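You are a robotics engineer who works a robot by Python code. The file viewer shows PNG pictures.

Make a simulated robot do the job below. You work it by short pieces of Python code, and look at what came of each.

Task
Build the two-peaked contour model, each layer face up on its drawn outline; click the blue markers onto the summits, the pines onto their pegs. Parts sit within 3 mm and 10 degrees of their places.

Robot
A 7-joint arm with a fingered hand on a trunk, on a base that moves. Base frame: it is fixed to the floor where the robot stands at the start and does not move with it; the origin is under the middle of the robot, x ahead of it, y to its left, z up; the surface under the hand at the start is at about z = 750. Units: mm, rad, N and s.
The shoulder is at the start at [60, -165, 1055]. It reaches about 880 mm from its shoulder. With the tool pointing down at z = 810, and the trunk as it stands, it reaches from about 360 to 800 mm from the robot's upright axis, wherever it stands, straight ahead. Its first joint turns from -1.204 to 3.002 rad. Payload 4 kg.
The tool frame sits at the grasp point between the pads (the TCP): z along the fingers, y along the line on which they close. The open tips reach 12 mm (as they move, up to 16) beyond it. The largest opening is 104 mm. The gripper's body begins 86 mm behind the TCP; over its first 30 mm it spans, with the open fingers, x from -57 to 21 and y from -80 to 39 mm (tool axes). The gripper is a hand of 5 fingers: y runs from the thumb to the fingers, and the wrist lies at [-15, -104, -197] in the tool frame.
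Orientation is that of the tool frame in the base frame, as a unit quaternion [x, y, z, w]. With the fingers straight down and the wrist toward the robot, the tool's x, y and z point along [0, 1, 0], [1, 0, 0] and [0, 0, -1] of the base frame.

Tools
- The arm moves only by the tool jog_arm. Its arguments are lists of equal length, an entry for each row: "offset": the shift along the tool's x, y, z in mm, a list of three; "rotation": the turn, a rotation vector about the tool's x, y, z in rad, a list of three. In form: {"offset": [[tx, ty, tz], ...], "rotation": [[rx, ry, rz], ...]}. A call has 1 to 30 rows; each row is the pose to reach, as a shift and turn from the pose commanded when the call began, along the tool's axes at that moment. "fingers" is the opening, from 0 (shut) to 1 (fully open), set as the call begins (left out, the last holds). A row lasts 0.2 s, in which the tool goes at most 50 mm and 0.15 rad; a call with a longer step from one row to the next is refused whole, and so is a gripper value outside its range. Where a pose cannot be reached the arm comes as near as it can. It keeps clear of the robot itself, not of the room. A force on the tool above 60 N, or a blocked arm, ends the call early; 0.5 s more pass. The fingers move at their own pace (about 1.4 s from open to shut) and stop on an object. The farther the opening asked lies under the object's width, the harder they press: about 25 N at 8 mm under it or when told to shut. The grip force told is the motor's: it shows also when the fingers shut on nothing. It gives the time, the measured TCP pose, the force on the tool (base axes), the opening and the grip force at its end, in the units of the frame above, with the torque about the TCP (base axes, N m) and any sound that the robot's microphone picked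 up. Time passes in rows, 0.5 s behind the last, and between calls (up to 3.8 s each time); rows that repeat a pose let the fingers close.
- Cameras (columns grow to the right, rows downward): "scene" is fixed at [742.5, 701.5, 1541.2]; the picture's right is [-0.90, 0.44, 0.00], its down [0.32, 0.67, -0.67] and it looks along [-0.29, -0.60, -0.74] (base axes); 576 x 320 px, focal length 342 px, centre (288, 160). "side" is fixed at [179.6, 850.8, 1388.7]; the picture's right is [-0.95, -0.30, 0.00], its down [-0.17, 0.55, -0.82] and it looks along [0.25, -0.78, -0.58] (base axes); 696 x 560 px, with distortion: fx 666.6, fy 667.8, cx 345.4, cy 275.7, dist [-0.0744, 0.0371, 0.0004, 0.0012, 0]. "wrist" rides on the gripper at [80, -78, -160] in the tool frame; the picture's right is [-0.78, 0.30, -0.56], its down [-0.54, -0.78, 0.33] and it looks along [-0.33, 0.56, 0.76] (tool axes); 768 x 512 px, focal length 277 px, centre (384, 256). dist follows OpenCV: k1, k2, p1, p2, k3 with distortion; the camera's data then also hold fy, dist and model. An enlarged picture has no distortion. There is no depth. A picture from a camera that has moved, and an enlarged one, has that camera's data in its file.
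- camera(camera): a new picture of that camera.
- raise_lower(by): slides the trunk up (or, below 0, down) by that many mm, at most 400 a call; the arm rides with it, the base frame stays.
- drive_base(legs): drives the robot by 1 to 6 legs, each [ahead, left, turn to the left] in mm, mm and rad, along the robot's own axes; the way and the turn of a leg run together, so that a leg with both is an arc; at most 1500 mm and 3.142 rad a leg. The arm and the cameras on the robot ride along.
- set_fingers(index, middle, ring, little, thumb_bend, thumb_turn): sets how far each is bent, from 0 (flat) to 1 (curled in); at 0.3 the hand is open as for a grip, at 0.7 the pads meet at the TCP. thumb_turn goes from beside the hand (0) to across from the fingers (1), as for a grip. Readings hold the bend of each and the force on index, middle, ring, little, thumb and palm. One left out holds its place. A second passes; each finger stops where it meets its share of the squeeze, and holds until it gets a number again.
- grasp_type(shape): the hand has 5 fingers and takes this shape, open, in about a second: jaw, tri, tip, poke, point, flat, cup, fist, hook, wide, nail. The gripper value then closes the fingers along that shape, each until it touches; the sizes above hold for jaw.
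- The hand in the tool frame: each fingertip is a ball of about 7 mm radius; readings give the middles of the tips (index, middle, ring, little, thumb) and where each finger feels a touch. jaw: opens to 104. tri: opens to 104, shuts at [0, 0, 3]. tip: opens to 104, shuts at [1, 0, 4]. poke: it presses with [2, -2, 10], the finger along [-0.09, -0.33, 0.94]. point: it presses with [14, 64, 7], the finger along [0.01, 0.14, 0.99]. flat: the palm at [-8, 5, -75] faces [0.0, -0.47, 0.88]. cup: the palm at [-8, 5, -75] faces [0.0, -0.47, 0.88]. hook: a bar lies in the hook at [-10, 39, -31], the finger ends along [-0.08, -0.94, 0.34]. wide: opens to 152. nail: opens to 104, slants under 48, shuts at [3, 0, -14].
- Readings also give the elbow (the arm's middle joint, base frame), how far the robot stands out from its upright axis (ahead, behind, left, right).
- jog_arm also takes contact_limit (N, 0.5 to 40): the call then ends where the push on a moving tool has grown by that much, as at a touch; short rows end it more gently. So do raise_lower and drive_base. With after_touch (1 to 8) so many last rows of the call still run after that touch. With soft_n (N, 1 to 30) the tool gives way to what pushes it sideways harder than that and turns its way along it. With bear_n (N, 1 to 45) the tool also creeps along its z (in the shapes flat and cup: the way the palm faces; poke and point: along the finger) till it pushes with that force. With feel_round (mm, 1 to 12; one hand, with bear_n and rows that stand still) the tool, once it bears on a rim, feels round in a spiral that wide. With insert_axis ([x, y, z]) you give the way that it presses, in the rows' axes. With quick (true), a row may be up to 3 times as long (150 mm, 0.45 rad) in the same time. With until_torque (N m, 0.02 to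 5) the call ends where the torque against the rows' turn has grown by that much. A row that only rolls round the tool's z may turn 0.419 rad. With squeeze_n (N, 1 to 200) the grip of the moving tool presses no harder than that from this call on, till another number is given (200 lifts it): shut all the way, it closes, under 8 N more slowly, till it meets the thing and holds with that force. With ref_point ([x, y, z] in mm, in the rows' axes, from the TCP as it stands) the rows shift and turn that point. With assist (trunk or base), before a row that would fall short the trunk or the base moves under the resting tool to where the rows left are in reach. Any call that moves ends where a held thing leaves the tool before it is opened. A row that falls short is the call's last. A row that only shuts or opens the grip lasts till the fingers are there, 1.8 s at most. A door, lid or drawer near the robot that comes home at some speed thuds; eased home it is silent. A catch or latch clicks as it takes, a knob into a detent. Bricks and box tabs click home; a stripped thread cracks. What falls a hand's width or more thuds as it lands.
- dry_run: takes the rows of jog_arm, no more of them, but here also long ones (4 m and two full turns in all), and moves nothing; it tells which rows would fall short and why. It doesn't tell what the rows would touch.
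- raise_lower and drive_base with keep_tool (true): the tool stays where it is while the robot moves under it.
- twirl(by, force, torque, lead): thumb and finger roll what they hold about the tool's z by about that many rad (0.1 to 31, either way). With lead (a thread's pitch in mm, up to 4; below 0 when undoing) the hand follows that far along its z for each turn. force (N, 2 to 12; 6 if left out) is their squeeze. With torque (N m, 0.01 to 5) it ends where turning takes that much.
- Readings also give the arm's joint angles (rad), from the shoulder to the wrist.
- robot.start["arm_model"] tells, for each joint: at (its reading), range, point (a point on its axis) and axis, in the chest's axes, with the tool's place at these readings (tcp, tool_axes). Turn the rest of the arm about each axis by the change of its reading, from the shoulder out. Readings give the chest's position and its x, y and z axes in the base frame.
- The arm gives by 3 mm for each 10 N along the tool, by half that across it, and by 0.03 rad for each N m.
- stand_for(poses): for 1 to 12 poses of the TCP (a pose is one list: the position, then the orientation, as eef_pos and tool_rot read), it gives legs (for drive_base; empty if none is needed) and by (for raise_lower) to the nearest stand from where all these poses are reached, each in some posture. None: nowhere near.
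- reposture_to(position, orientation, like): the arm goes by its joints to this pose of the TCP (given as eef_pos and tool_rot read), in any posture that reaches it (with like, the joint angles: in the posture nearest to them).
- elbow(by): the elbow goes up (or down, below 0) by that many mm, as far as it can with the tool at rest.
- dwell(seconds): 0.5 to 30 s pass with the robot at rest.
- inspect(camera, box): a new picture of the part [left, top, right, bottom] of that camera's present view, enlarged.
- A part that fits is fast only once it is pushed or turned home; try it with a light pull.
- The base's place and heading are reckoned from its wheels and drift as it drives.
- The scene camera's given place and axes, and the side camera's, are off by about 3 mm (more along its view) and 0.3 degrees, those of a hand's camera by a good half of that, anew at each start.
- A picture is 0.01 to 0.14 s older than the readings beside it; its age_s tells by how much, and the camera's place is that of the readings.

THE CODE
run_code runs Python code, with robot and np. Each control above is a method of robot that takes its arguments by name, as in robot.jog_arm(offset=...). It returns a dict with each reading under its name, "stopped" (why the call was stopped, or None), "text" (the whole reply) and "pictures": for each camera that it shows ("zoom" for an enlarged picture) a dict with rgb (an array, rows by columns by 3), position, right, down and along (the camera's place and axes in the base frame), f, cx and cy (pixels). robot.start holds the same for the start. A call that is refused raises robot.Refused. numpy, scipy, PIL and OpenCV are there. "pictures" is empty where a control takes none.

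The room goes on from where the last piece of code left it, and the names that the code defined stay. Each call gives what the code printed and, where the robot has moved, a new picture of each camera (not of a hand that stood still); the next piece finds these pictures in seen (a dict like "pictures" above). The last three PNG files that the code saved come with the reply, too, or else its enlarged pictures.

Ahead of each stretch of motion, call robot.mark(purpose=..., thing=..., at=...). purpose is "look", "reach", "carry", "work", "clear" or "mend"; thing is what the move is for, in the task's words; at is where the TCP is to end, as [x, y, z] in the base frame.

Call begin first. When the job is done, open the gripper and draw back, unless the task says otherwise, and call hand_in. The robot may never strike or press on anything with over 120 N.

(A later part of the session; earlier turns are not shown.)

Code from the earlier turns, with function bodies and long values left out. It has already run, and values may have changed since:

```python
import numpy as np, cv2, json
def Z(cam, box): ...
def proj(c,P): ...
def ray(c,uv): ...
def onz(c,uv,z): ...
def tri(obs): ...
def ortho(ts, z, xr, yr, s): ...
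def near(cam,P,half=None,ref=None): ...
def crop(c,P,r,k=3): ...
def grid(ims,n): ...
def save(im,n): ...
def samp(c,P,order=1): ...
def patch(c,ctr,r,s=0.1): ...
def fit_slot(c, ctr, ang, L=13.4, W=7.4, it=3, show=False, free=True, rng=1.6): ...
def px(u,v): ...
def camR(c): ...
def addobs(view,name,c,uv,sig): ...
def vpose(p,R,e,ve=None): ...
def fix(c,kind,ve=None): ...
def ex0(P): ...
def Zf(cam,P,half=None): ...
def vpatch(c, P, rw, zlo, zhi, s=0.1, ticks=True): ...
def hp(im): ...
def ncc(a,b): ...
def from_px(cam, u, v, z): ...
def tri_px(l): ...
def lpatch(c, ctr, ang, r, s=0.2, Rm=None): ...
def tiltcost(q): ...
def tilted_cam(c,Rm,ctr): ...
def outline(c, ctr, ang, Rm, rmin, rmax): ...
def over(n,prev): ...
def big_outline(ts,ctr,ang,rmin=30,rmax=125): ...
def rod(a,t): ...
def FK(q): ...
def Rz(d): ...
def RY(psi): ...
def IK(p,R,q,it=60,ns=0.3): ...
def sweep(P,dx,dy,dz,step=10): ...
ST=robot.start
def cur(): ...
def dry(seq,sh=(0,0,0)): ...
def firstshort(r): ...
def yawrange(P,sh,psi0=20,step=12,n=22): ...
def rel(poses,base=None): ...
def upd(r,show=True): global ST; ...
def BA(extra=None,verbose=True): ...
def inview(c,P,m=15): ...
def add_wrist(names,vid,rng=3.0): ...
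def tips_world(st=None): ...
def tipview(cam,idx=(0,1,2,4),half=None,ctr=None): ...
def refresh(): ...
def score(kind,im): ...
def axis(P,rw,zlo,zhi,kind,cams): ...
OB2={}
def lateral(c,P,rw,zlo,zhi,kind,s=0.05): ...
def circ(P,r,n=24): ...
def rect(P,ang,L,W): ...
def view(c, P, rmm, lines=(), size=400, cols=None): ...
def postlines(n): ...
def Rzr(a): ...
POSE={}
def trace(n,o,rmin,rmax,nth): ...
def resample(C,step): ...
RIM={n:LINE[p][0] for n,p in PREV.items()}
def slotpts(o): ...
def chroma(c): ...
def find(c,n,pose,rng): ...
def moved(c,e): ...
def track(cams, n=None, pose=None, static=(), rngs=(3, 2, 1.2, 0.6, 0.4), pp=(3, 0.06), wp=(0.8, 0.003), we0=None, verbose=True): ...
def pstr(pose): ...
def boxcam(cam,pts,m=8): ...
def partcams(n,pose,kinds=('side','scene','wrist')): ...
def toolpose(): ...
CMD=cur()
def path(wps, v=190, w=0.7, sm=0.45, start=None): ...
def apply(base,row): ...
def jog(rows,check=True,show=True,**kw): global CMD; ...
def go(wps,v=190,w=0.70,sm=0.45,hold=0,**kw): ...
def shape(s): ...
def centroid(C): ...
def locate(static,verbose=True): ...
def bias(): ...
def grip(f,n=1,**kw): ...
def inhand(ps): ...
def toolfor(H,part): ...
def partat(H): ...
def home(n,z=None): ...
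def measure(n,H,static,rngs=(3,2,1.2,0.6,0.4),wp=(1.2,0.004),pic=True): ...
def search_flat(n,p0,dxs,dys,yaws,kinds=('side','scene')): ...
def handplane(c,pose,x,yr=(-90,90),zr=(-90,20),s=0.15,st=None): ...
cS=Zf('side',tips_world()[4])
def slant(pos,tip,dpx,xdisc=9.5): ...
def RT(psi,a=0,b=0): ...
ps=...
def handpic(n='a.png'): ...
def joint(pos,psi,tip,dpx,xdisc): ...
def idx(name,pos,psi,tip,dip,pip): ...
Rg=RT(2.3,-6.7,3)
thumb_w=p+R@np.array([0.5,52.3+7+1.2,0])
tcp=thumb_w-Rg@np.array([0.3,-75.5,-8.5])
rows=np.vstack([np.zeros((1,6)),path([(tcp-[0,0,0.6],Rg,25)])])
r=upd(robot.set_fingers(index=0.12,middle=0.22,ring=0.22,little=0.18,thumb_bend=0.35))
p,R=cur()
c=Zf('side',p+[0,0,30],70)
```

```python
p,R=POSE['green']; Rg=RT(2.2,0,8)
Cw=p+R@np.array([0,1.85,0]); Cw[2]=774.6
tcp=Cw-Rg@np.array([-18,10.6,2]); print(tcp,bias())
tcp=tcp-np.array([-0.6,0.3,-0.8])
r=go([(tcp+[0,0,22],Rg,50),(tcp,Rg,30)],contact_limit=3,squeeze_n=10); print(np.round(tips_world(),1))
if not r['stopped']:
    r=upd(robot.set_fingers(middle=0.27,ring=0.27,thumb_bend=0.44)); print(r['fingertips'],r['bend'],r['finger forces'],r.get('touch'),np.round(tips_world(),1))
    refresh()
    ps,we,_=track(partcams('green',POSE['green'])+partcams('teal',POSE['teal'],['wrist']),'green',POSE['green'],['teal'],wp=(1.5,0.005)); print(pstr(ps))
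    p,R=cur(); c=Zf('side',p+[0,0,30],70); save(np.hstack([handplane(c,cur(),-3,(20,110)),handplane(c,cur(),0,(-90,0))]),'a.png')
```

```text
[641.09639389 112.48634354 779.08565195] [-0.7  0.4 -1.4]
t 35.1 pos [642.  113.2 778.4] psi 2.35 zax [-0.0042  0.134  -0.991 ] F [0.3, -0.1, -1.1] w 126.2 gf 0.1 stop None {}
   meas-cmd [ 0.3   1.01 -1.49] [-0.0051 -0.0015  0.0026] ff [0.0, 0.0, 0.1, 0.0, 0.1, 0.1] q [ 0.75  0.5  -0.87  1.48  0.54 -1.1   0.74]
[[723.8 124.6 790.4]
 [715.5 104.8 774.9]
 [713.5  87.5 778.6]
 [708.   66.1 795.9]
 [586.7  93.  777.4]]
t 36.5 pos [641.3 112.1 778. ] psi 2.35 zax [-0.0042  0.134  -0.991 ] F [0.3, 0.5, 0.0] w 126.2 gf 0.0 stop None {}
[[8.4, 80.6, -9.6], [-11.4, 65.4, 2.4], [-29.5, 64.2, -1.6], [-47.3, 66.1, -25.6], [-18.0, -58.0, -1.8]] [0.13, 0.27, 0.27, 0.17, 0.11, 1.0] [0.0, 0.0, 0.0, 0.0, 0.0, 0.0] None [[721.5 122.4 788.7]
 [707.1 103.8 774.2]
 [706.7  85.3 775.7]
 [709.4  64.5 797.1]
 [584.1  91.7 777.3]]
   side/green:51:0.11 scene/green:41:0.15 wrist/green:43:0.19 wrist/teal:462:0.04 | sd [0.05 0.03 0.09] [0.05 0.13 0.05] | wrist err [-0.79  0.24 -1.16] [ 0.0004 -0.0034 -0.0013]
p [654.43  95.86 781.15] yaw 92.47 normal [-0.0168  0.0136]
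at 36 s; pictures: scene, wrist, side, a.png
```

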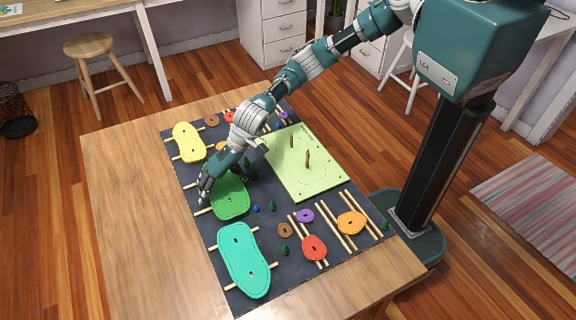

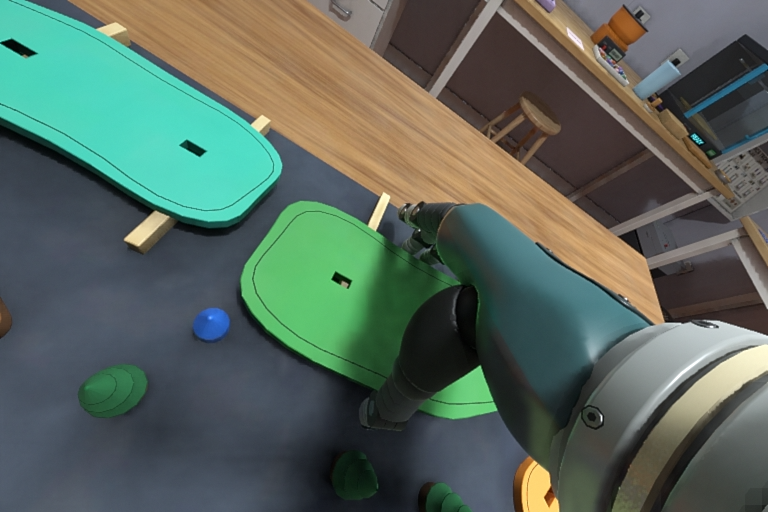

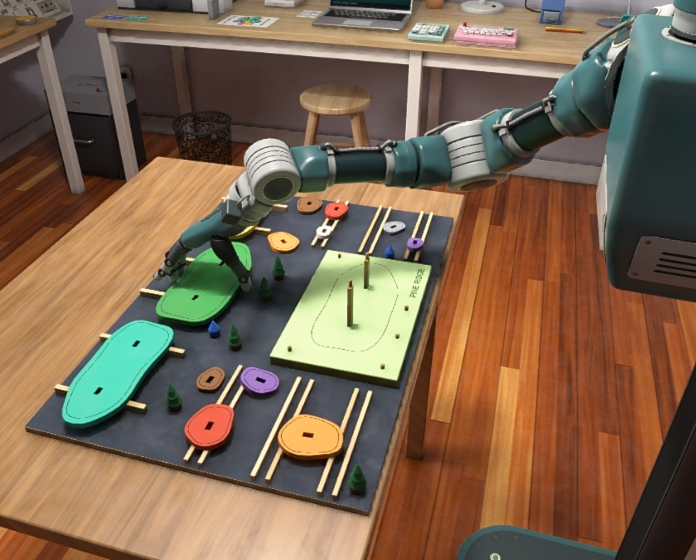

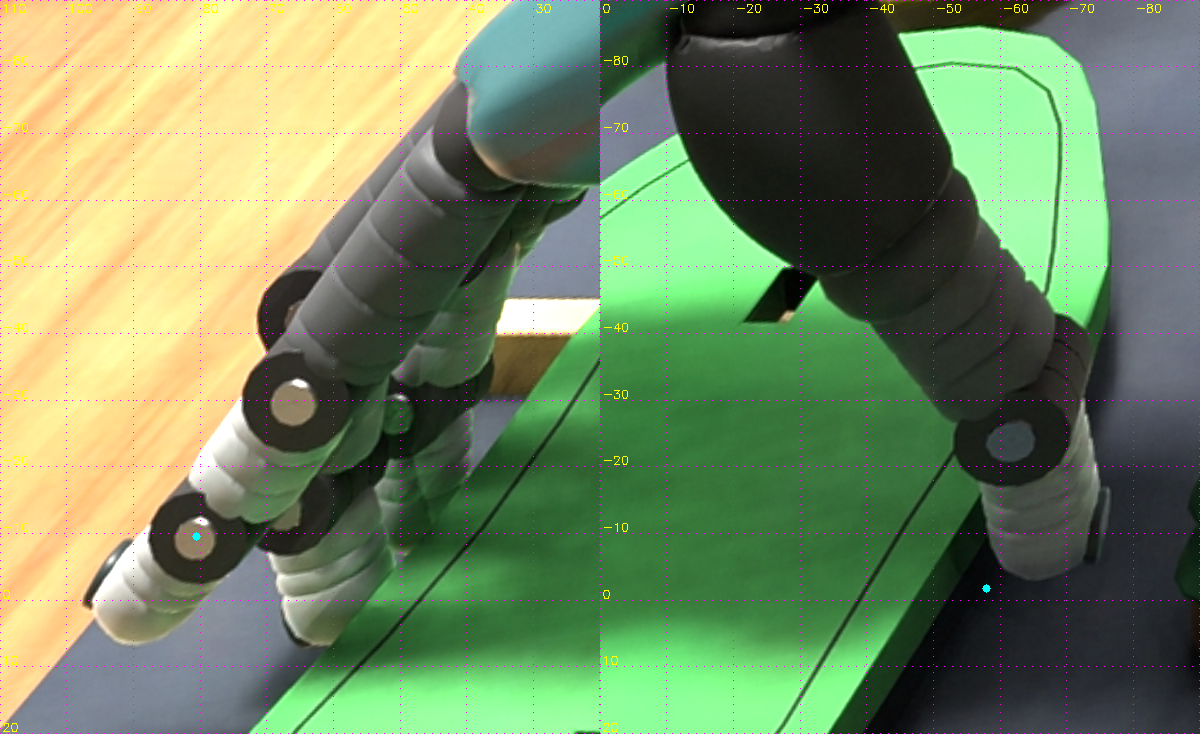

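```python
r=upd(robot.dwell(seconds=0.5)); print(r['text']); print(np.round(tips_world(),1)); refresh()
p0=search_flat('green',POSE['green'],np.arange(-10,3,1.),np.arange(-5,5,1.),np.arange(-5,5.1,1))
ps,we,_=track(partcams('green',p0)+partcams('teal',POSE['teal'],['wrist']),'green',p0,['teal'],wp=(1.5,0.005)); print(pstr(ps))
save(grid([tipview('side',(4,)),tipview('side',(1,2)),tipview('wrist',(4,)),tipview('scene',(4,))],2),'a.png')
```

```text
t 37.0 pos [641.4 112.  778. ] psi 2.35 zax [-0.0042  0.134  -0.991 ] F [-0.4, -0.1, 0.4] w 127.7 gf 0.0 stop None {}
time_s: 37.0
eef_pos: [641.4, 112.0, 778.0]
tool_rot: [0.691, 0.72, 0.047, -0.048]
force: [-0.4, -0.1, 0.4]
mean force: [0.4, 0.07, 0.03]
torque: [0.03, -0.02, 0.01]
width: 127.7
gripper_force: 0.0
shape: fingers
bend: [0.11, 0.27, 0.27, 0.2, 0.11, 1.0]
finger forces: [0.0, 0.0, 0.1, 0.0, 0.1, 0.0]
fingertips: [[9.7, 82.7, -11.5], [-11.4, 65.4, 2.4], [-28.5, 65.0, -1.2], [-46.4, 64.8, -24.4], [-17.2, -56.8, -1.4]]
joint angles: [0.749, 0.501, -0.866, 1.478, 0.541, -1.098, 0.737]
elbow: [274.7, -118.3, 948.6]
trunk travel left (down, up): [-660.0, 250.0]
robot x, y, heading: [-1.5, 200.7, -0.004]
stands out: [735.0, 240.0, 240.0, 398.0]
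chest position: [2.9, 195.2, 1164.8]
chest axes: [[1.0, -0.0013, -0.0028], [0.0013, 1.0, 0.0022], [0.0028, -0.0022, 1.0]]
[[723.7 123.5 790.8]
 [707.2 103.7 774.2]
 [707.5  86.3 775.5]
 [708.1  65.4 796. ]
 [585.4  92.5 777. ]]
search 0.22036248 -8.0 0.0 -1.0
   side/green:472:0.03 scene/green:245:0.06 wrist/green:305:0.05 wrist/teal:461:0.05 | sd [0.01 0.02 0.02] [0.01 0.01 0.01] | wrist err [-0.46 -0.   -0.66] [ 0.0005 -0.0008 -0.0011]
p [645.89  96.02 779.81] yaw 91.41 normal [-0.0007  0.0005]
at 37 s; pictures: scene, wrist, side, a.png
```

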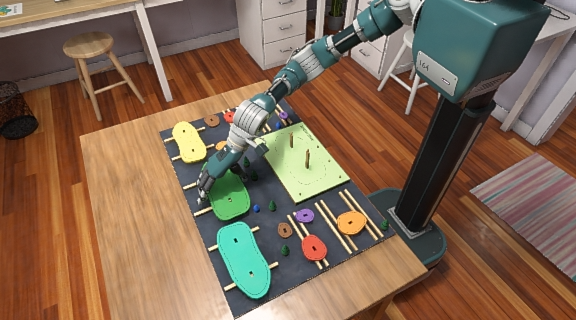

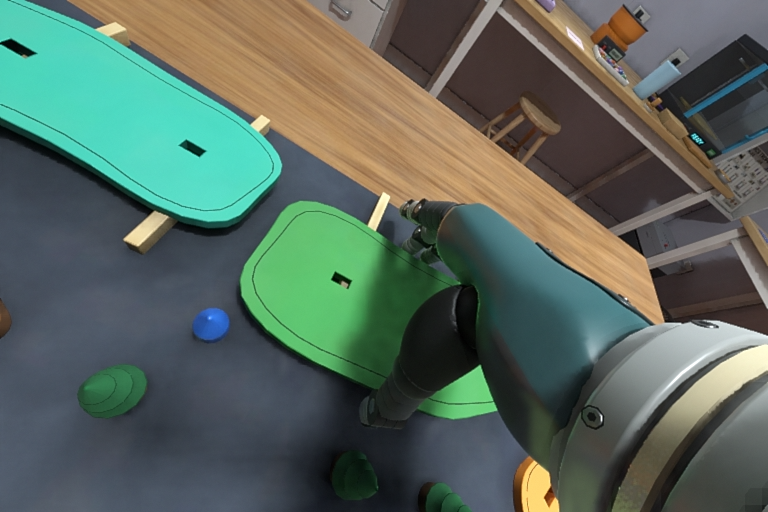

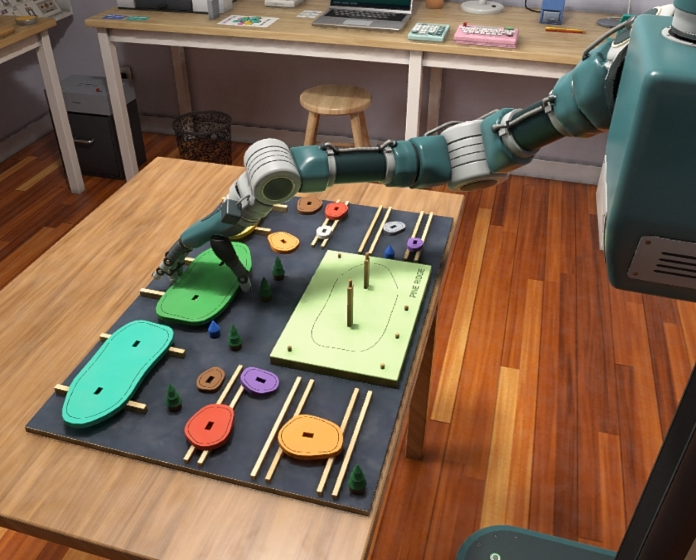

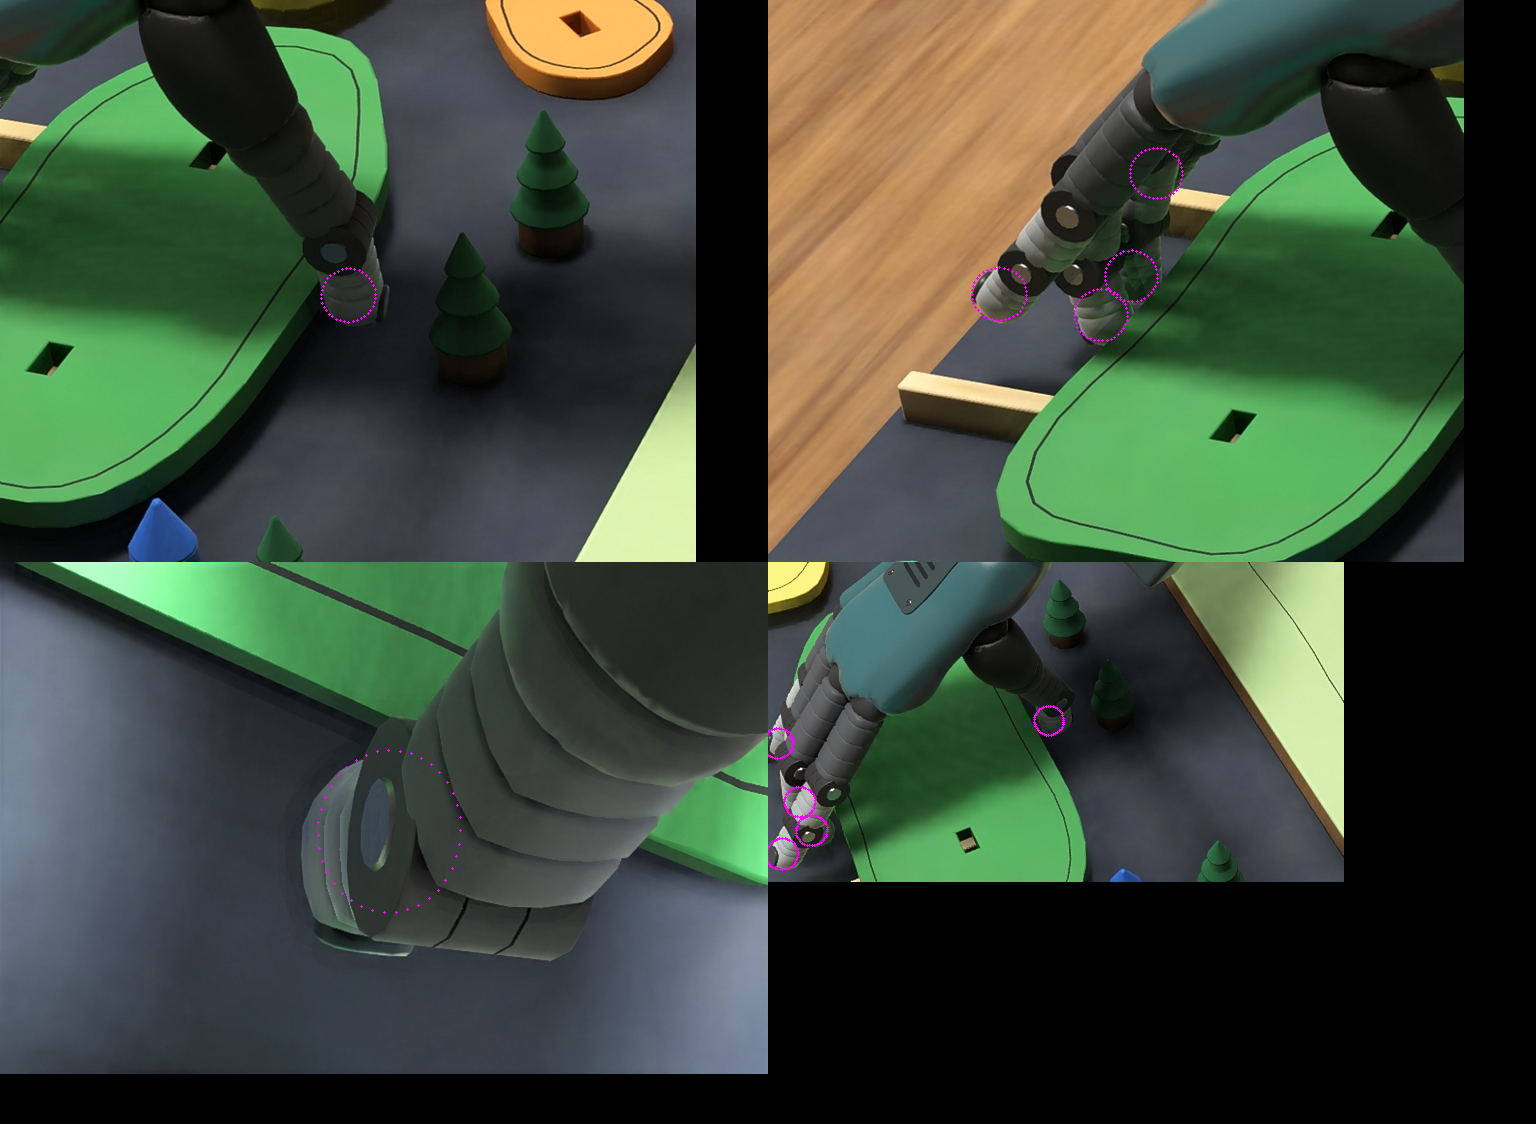

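```python
POSE['green']=ps
r=go([(CMD[0]+[1.2,0,0],RT(1.8,-1.6,8),10)]); print(np.round(tips_world(),1))
r=upd(robot.set_fingers(middle=0.375,ring=0.375)); print(r['fingertips'],r['bend'],r['finger forces'],r.get('touch'),np.round(tips_world(),1))
refresh()
ps,we,_=track(partcams('green',POSE['green'])+partcams('teal',POSE['teal'],['wrist']),'green',POSE['green'],['teal'],rngs=(5,4,3,2,1.2,0.6,0.4),wp=(1.5,0.005)); print(pstr(ps))
save(grid([tipview('side',(4,)),tipview('side',(1,2)),tipview('wrist',(4,)),tipview('wrist',(1,))],2),'a.png')
```

```text
t 38.1 pos [643.4 112.7 779.8] psi 1.75 zax [ 0.0245  0.14   -0.9898] F [1.0, 0.1, 0.5] w 126.9 gf 0.1 stop None {}
   meas-cmd [ 0.5   0.51 -0.09] [ 0.0001 -0.0011 -0.0009] ff [0.0, 0.0, 0.0, 0.1, 0.1, 0.0] q [ 0.74  0.51 -0.86  1.5   0.51 -1.08  0.76]
[[724.4 122.5 793.2]
 [709.2 103.8 777.7]
 [709.3  86.3 778.9]
 [707.3  65.9 798.7]
 [587.2  93.7 777.1]]
t 39.5 pos [643.4 112.8 779.6] psi 1.84 zax [ 0.023   0.1387 -0.9901] F [-0.1, 0.4, 0.8] w 130.4 gf 1.9 stop None {}
[[9.2, 79.6, -8.9], [-11.3, 50.9, 4.3], [-27.8, 53.7, 1.3], [-47.5, 65.1, -24.9], [-15.8, -62.4, -2.1]] [0.13, 0.36, 0.34, 0.18, 0.17, 1.0] [0.1, 2.5, 0.0, 0.1, 2.1, 0.1] [None, [-11.0, 45.7, 4.5], None, None, [-16.4, -56.5, -4.1]] [[722.4 123.2 791.9]
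 [694.8 103.8 775.2]
 [698.1  87.2 776. ]
 [709.6  64.4 799.5]
 [581.6  94.9 777.8]]
   side/green:53:0.10 scene/green:41:0.15 wrist/green:46:0.22 wrist/teal:457:0.04 | sd [0.05 0.03 0.05] [0.02 0.12 0.04] | wrist err [-0.91  0.67 -0.79] [ 0.0002 -0.0048 -0.0019]
p [646.65  96.4  780.  ] yaw 92.25 normal [-0.0053  0.0011]
at 39 s; pictures: scene, wrist, side, a.png
```

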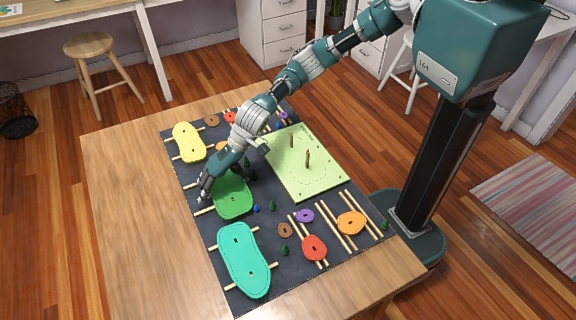

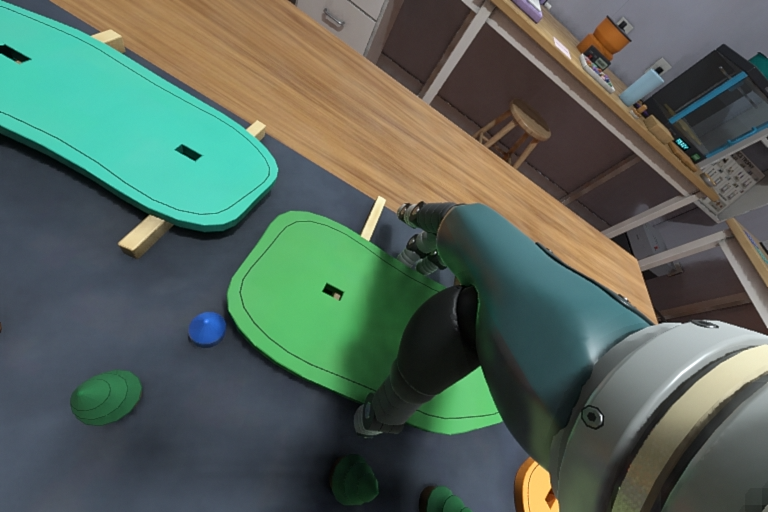

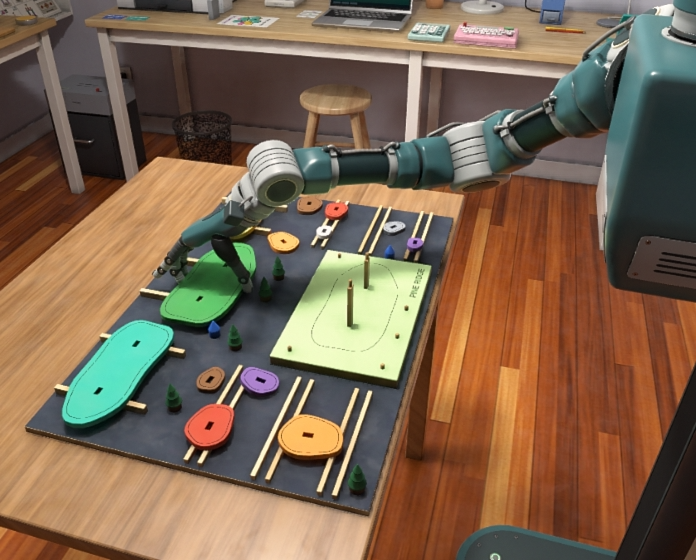

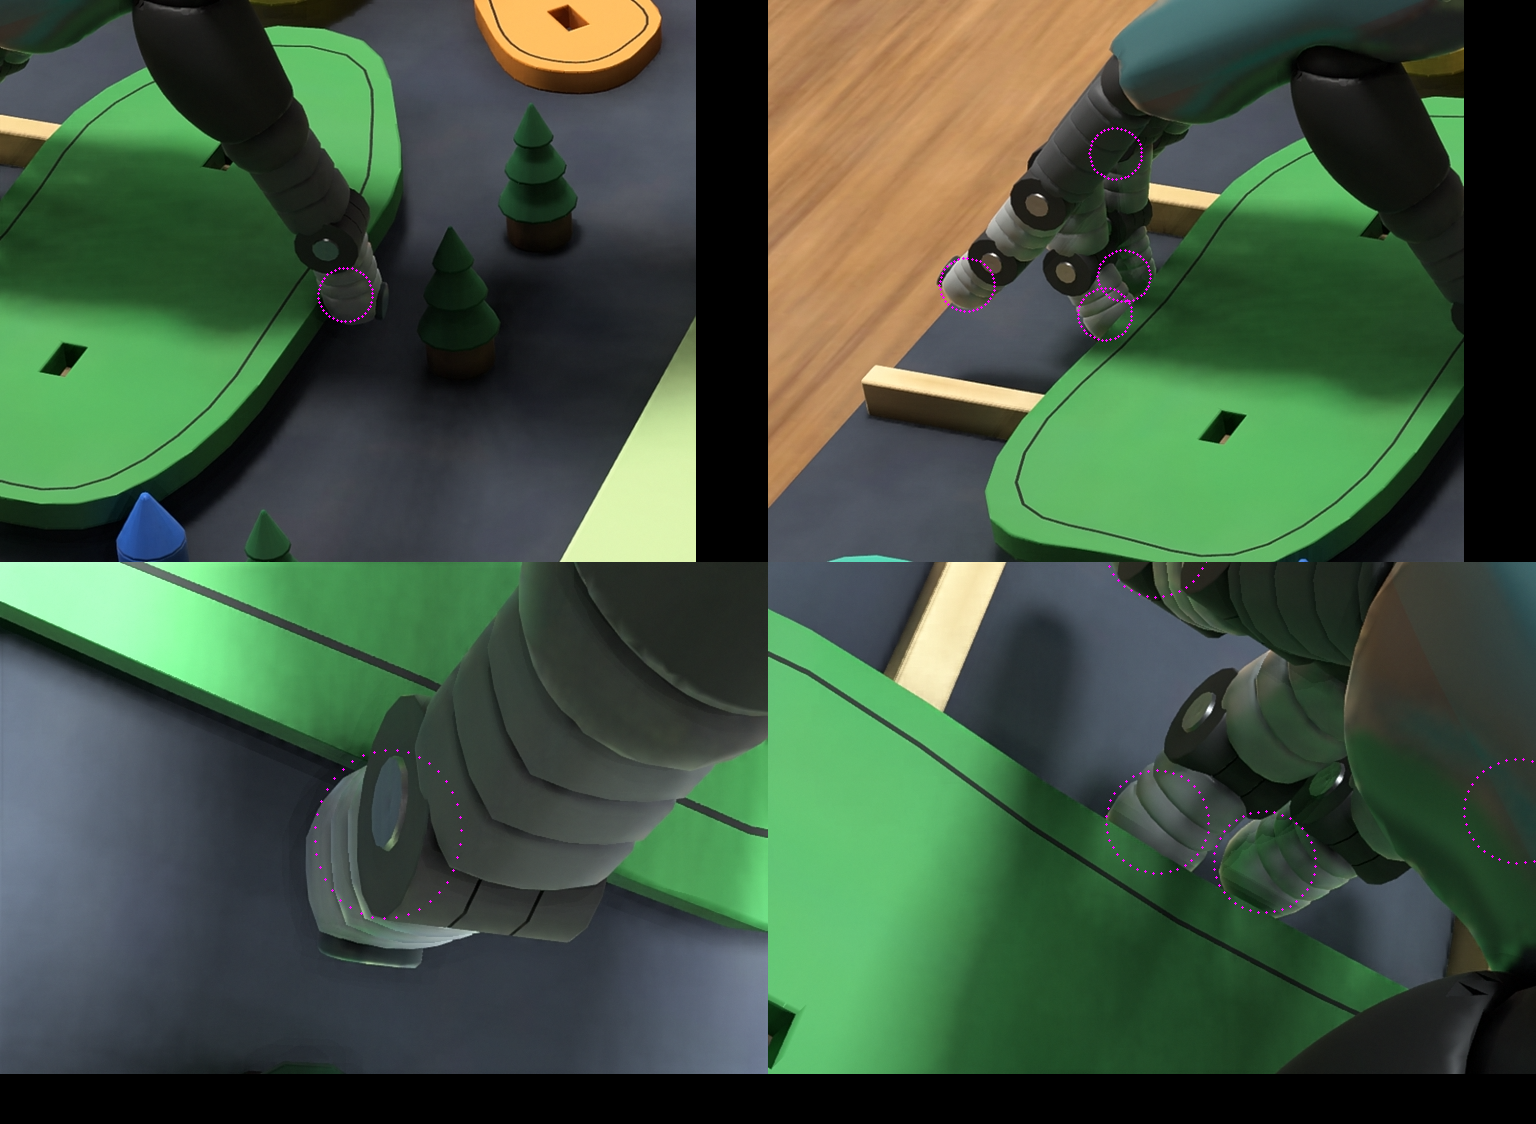

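```python
r=jog(np.zeros((1,6)),check=False,squeeze_n=200); print(r['fingertips'],r['bend'],r.get('touch'))
r=upd(robot.set_fingers(middle=0.375,ring=0.385,thumb_bend=0.46)); print(r['fingertips'],r['bend'],r['finger forces'],r.get('touch'))
r=upd(robot.dwell(seconds=0.5)); print(r['fingertips'],r['bend'],r['finger forces'],r.get('touch'),r['mean force'],np.round(tips_world(),1))
refresh()
p0=search_flat('green',POSE['green'],np.arange(-10,8,1.),np.arange(-5,5,1.),np.arange(-5,5.1,1))
ps,we,_=track(partcams('green',p0)+partcams('teal',POSE['teal'],['wrist']),'green',p0,['teal'],wp=(1.5,0.005)); print(pstr(ps))
p,R=cur(); c=Zf('side',p+[0,0,30],70); save(np.hstack([handplane(c,cur(),-3,(20,110)),handplane(c,cur(),-3,(-90,0))]),'a.png')
```

```text
t 40.2 pos [643.4 112.6 779.4] psi 1.76 zax [ 0.0231  0.1386 -0.9901] F [1.2, -0.5, -1.2] w 131.0 gf 3.1 stop None {}
   meas-cmd [ 0.5   0.41 -0.49] [-0.0014  0.0002 -0.0008] ff [0.0, 2.2, 0.9, 0.0, 2.8, 0.1] q [ 0.74  0.51 -0.86  1.49  0.51 -1.08  0.76]
[[8.7, 80.6, -9.8], [-10.1, 50.4, 3.0], [-27.0, 49.9, 0.1], [-45.9, 64.2, -24.4], [-16.0, -62.6, -3.2]] [0.12, 0.37, 0.38, 0.2, 0.21, 1.0] [None, [-9.6, 44.8, 2.7], [-26.5, 43.9, -2.0], None, [-14.6, -55.7, -4.3]]
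t 41.5 pos [643.4 112.2 780.3] psi 1.76 zax [ 0.0231  0.1386 -0.9901] F [-1.1, -2.3, 2.1] w 129.4 gf 4.2 stop None {}
[[9.4, 80.3, -9.9], [-10.6, 52.3, 3.3], [-28.2, 51.1, 0.5], [-47.4, 64.0, -24.2], [-12.7, -60.6, -1.3]] [0.12, 0.36, 0.37, 0.19, 0.2, 1.0] [0.0, 1.8, 1.9, 0.0, 4.5, 0.0] [None, [-10.7, 45.7, 4.1], [-27.4, 45.8, 0.3], None, [-12.2, -54.6, -1.9]]
t 42.0 pos [643.8 112.7 780. ] psi 1.84 zax [ 0.023   0.1387 -0.9901] F [2.5, -0.9, 1.9] w 130.2 gf 7.3 stop None {}
[[9.4, 80.3, -9.9], [-10.7, 50.5, 2.8], [-27.3, 49.8, -1.5], [-46.7, 64.8, -24.2], [-12.3, -62.0, -1.2]] [0.12, 0.37, 0.38, 0.19, 0.19, 1.0] [0.0, 3.9, 3.8, 0.1, 6.6, 0.0] [None, [-10.1, 44.9, 3.4], [-27.4, 44.4, -0.6], None, [-11.8, -55.4, -1.9]] [0.81, -1.56, 2.34] [[723.5 123.2 793.3]
 [694.7 104.1 777.2]
 [694.5  87.1 779.1]
 [709.6  65.2 799.3]
 [582.3  98.4 777.8]]
search 0.21031764 -7.0 1.0 -2.0
   side/green:461:0.03 scene/green:243:0.07 wrist/green:299:0.05 wrist/teal:460:0.06 | sd [0.01 0.02 0.02] [0.01 0.01 0.01] | wrist err [-0.55  0.85  0.67] [ 0.0005  0.0008 -0.0014]
p [638.11  97.44 780.4 ] yaw 89.52 normal [-0.0198  0.0004]
at 42 s; pictures: scene, wrist, side, a.png
```

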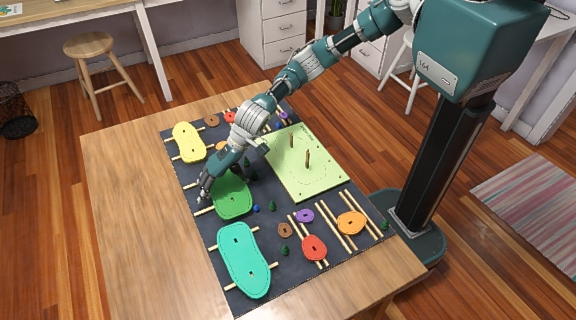

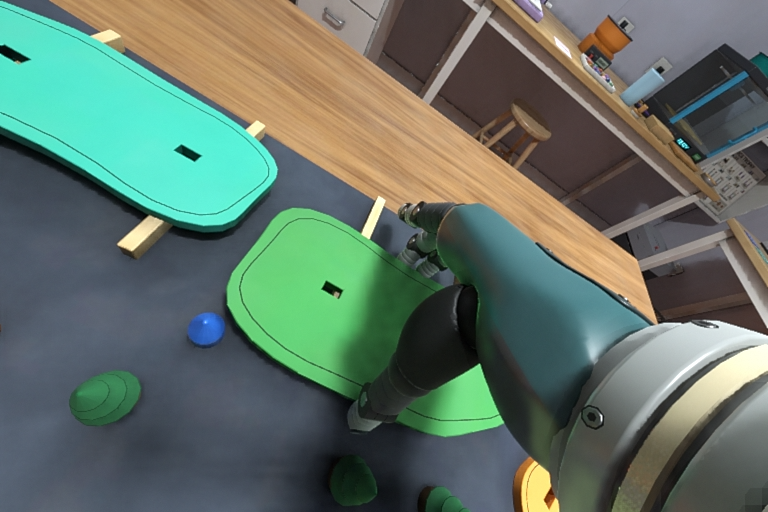

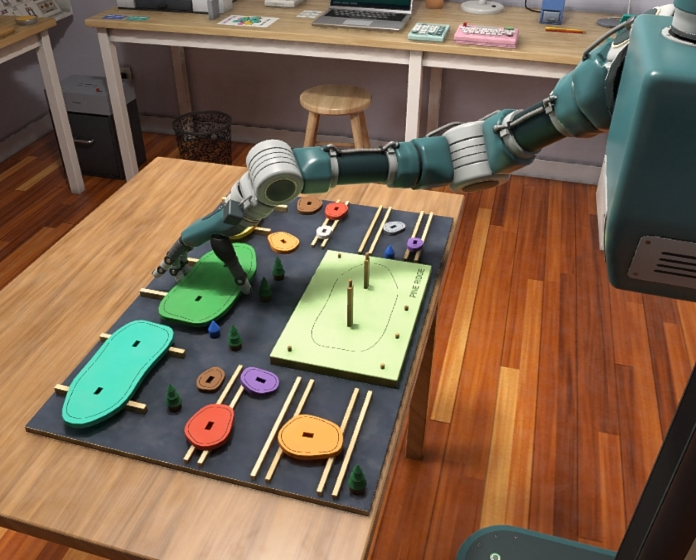

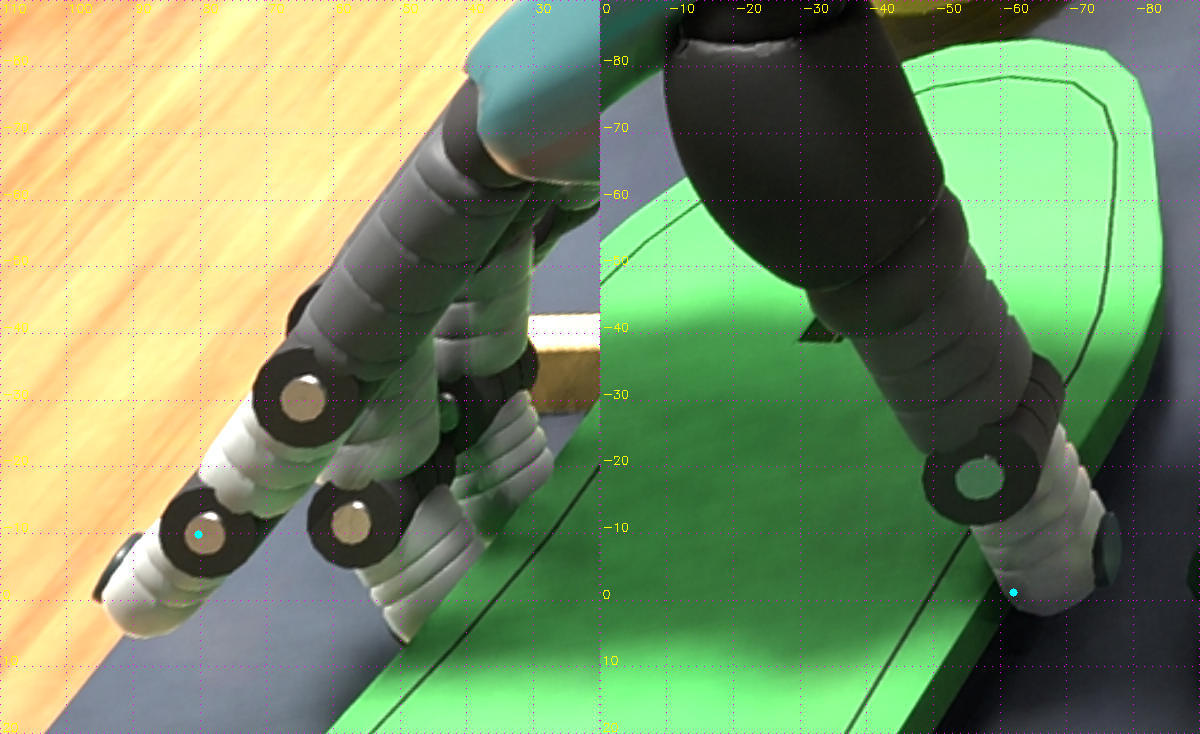

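```python
POSE['green']=ps
C=ps[0]+np.c_[RIM['green'],np.zeros(len(RIM['green']))]@ps[1].T; print('gap to marker',np.linalg.norm(C[:,:2]-OB2['mk1'][:2],axis=1).min()-8.3)
robot.mark(purpose='carry',thing='green layer onto its outline on the board',at=[405.0,98.0,790.0])
H0=(CMD[1].T@(ps[0]-cur()[0]),CMD[1].T@ps[1])
r=go([(CMD[0]+[1,0,5.5],CMD[1],12)],hold=1); print(r['fingertips'],r.get('touch'),r.get('mean force'))
if not r['stopped']:
    ps1=measure('green',H0,['teal'],pic=False)
    r=upd(robot.dwell(seconds=2)); print(r['fingertips'],r['finger forces'],r.get('touch'),r['mean force'])
    ps2=measure('green',inhand(ps1),['teal'])
```

```text
gap to marker 4.080280880449864
t 43.9 pos [643.8 112.3 784.9] psi 1.84 zax [ 0.023   0.1387 -0.9901] F [-1.8, 0.9, 1.7] w 117.1 gf 0.9 stop stopped in row 6: the held thing left the tool; the commanded pose is now the measured one {}
   meas-cmd [0. 0. 0.] [0. 0. 0.] ff [0.0, 0.0, 0.0, 0.1, 1.9, 0.1] q [ 0.74  0.51 -0.86  1.5   0.52 -1.09  0.76]
[[9.5, 81.9, -10.1], [-11.0, 51.1, 4.6], [-28.3, 50.3, 0.0], [-46.7, 64.8, -24.2], [-7.9, -48.8, 3.1]] [None, None, None, None, [-9.2, -46.8, 9.6]] None
at 44 s; pictures: scene, wrist, side
```

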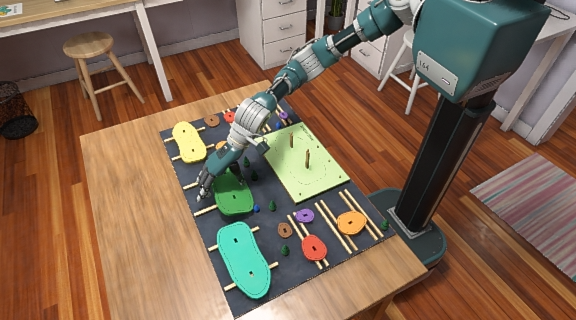

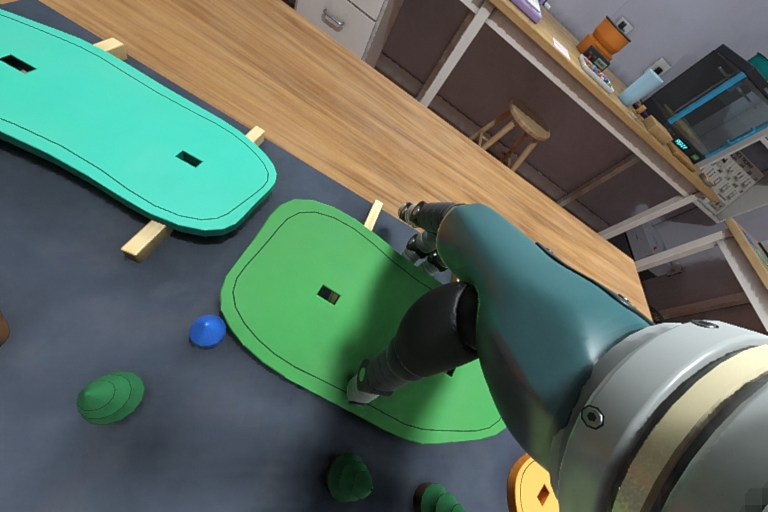

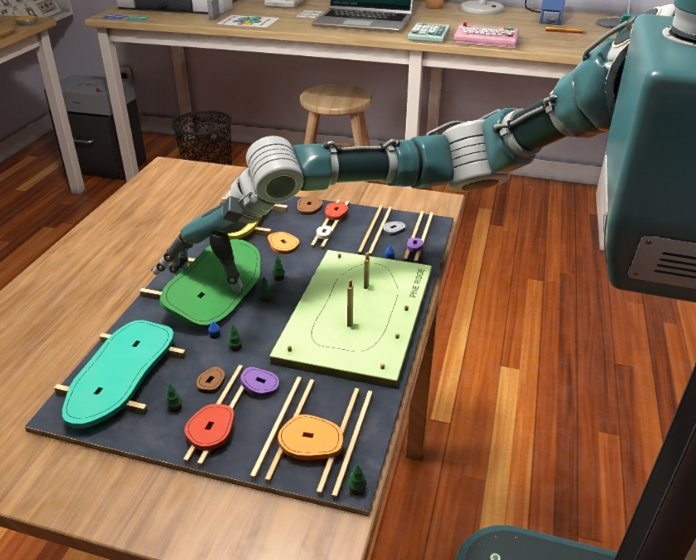

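```python
robot.mark(purpose='mend',thing='green layer: free the thumb that slid onto its face',at=[644.0,112.0,812.0])
r=go([(CMD[0]+[0,0,10],CMD[1],20),(CMD[0]+[0,0,28],CMD[1],50)],hold=1); print(r['text'])
p0=search_flat('green',(np.r_[POSE['green'][0][:2],779.8],Rz(90)),np.arange(-10,8,1.),np.arange(-5,5,1.),np.arange(-5,5.1,1))
ps,we,_=track(partcams('green',p0)+partcams('teal',POSE['teal'],['wrist']),'green',p0,['teal'],wp=(1.5,0.005)); print(pstr(ps)); POSE['green']=ps
p,R=cur(); c=Zf('side',p+[0,0,30],70); save(np.hstack([handplane(c,cur(),-3,(20,110)),handplane(c,cur(),r['fingertips'][4][0]+9.5,(-90,0))]),'a.png')
```

```text
t 45.7 pos [643.2 111.2 811.7] psi 1.92 zax [ 0.0244  0.1373 -0.9902] F [0.0, -0.3, 1.0] w 103.9 gf 0.0 stop None {}
   meas-cmd [-0.6 -1.1 -1.2] [-0.0015 -0.0015  0.0013] ff [0.1, 0.0, 0.1, 0.1, 0.0, 0.0] q [ 0.77  0.52 -0.84  1.55  0.54 -1.16  0.76]
time_s: 45.7
eef_pos: [643.2, 111.2, 811.7]
tool_rot: [0.693, 0.718, 0.058, -0.039]
force: [0.0, -0.3, 1.0]
torque: [-0.01, 0.02, 0.0]
width: 103.9
gripper_force: 0.0
shape: fingers
bend: [0.12, 0.37, 0.38, 0.19, 0.34, 1.0]
finger forces: [0.1, 0.0, 0.1, 0.1, 0.0, 0.0]
fingertips: [[9.5, 81.9, -10.1], [-10.5, 50.8, 4.0], [-27.4, 48.9, 0.1], [-46.7, 64.8, -24.2], [-7.7, -34.9, 5.4]]
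joint angles: [0.771, 0.518, -0.841, 1.552, 0.538, -1.155, 0.757]
elbow: [278.7, -122.1, 957.9]
joints allow a turn about the tool's z of: [2.269, -1.92]
trunk travel left (down, up): [-659.0, 251.0]
robot x, y, heading: [-1.5, 200.7, -0.004]
stands out: [735.0, 240.0, 240.0, 404.0]
chest position: [3.0, 195.2, 1164.8]
chest axes: [[1.0, -0.0013, -0.0028], [0.0013, 1.0, 0.0022], [0.0028, -0.0022, 1.0]]
search 0.23473255 -3.0 1.0 -3.0
   side/green:548:0.03 scene/green:378:0.07 wrist/green:393:0.05 wrist/teal:430:0.05 | sd [0.01 0.01 0.01] [0.01 0.01 0.01] | wrist err [-0.04  0.12  0.51] [ 0.0009 -0.0004 -0.0022]
p [634.4   98.7  779.82] yaw 86.99 normal [-0.0003  0.0007]
at 46 s; pictures: scene, wrist, side, a.png
```

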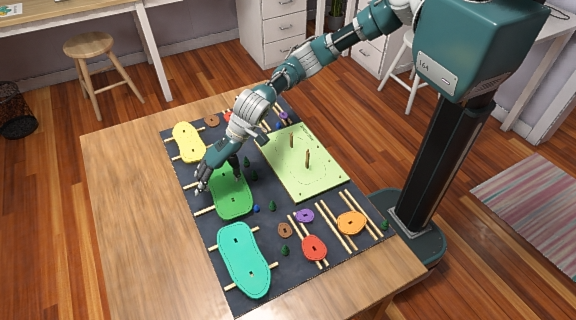

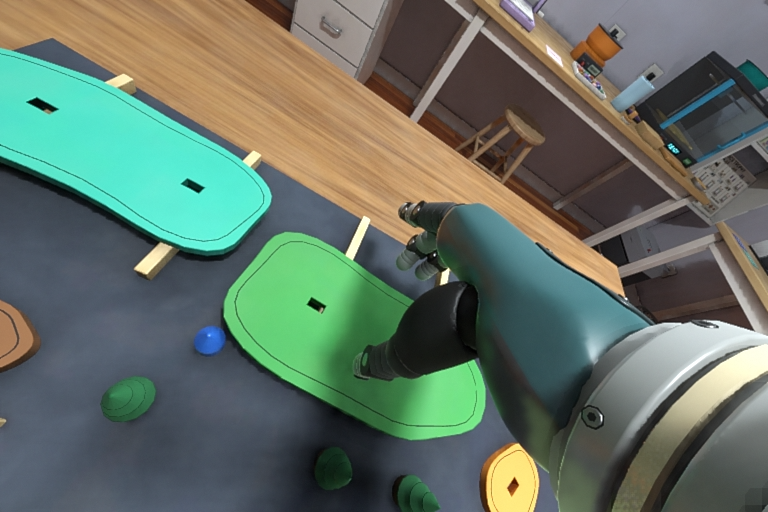

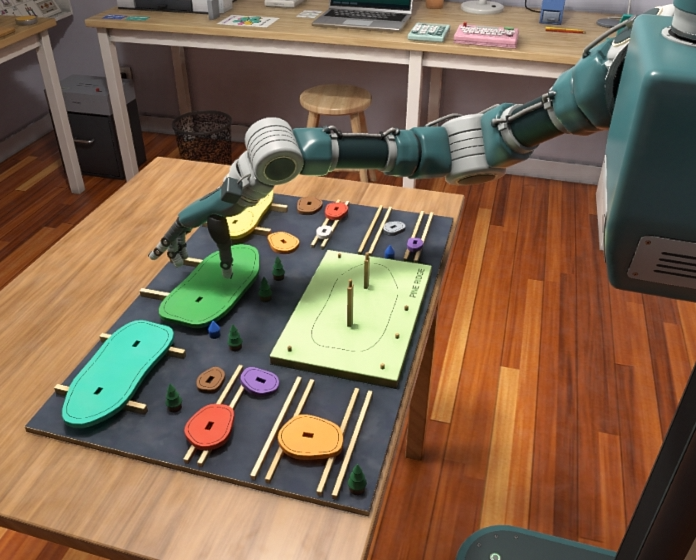

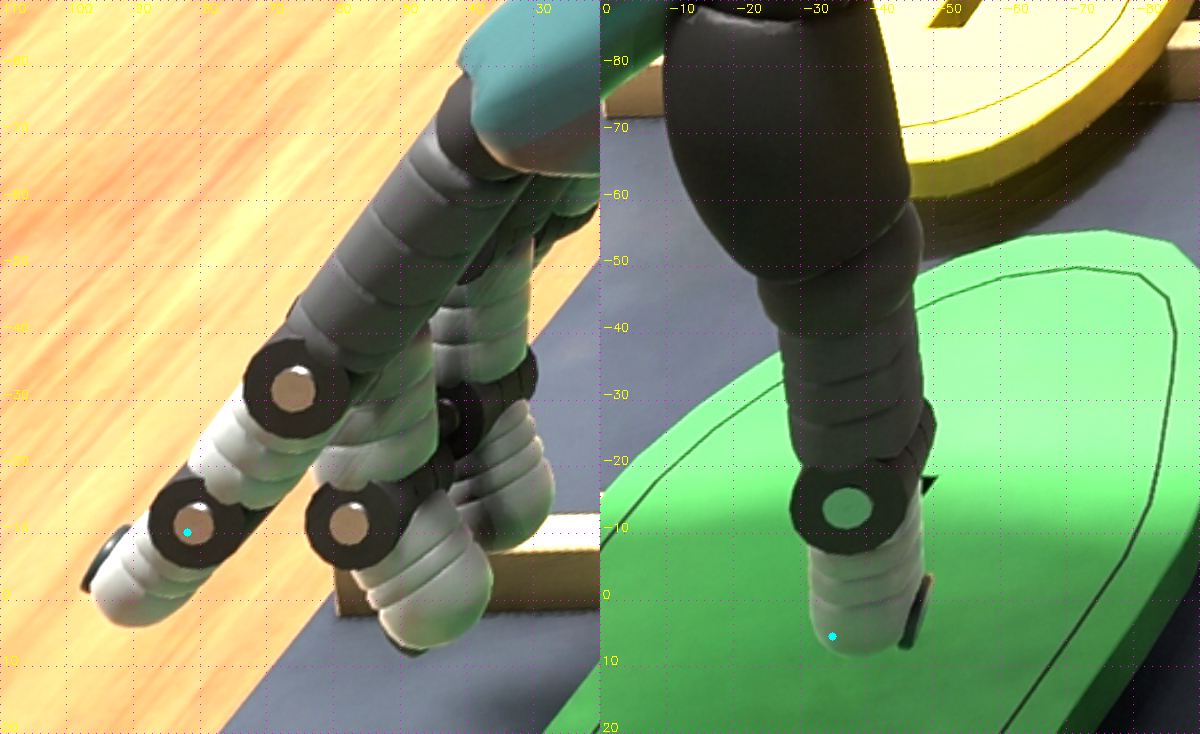

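```python
r=upd(robot.set_fingers(middle=0.225,ring=0.235,thumb_bend=0.36)); print(r['fingertips'],r['bend'])
r=upd(robot.dwell(seconds=1.0)); print(r['fingertips'],r['bend']); refresh()
p,R=cur(); c=Zf('side',p+[0,0,30],70); save(np.hstack([handplane(c,cur(),-20,(30,120)),handplane(c,cur(),r['fingertips'][4][0]+9.5,(-90,0))]),'a.png')
save(grid([tipview('scene',(1,2)),tipview('wrist',(1,2))],2),'b.png')
C=POSE['green'][0]+np.c_[RIM['green'],np.zeros(len(RIM['green']))]@POSE['green'][1].T; print('gap to marker',np.linalg.norm(C[:,:2]-OB2['mk1'][:2],axis=1).min()-8.3)
```

```text
t 46.6 pos [643.3 111.1 811.6] psi 1.92 zax [ 0.0244  0.1373 -0.9902] F [-0.1, -0.7, -0.1] w 119.7 gf 0.2 stop None {}
[[9.5, 81.9, -10.1], [-11.3, 73.0, 2.1], [-27.8, 66.3, -1.9], [-46.7, 64.8, -24.2], [-10.6, -51.7, 2.2]] [0.12, 0.23, 0.25, 0.19, 0.32, 1.0]
t 47.6 pos [643.2 111.2 811.6] psi 1.92 zax [ 0.0244  0.1373 -0.9902] F [1.0, -0.8, -1.2] w 120.6 gf 0.1 stop None {}
[[9.5, 81.9, -10.1], [-11.2, 72.5, 2.3], [-29.0, 68.6, -3.3], [-46.7, 64.8, -24.2], [-9.6, -51.8, 1.8]] [0.12, 0.22, 0.23, 0.19, 0.33, 1.0]
gap to marker 2.6296632448477606
at 48 s; pictures: scene, wrist, side, a.png, b.png
```

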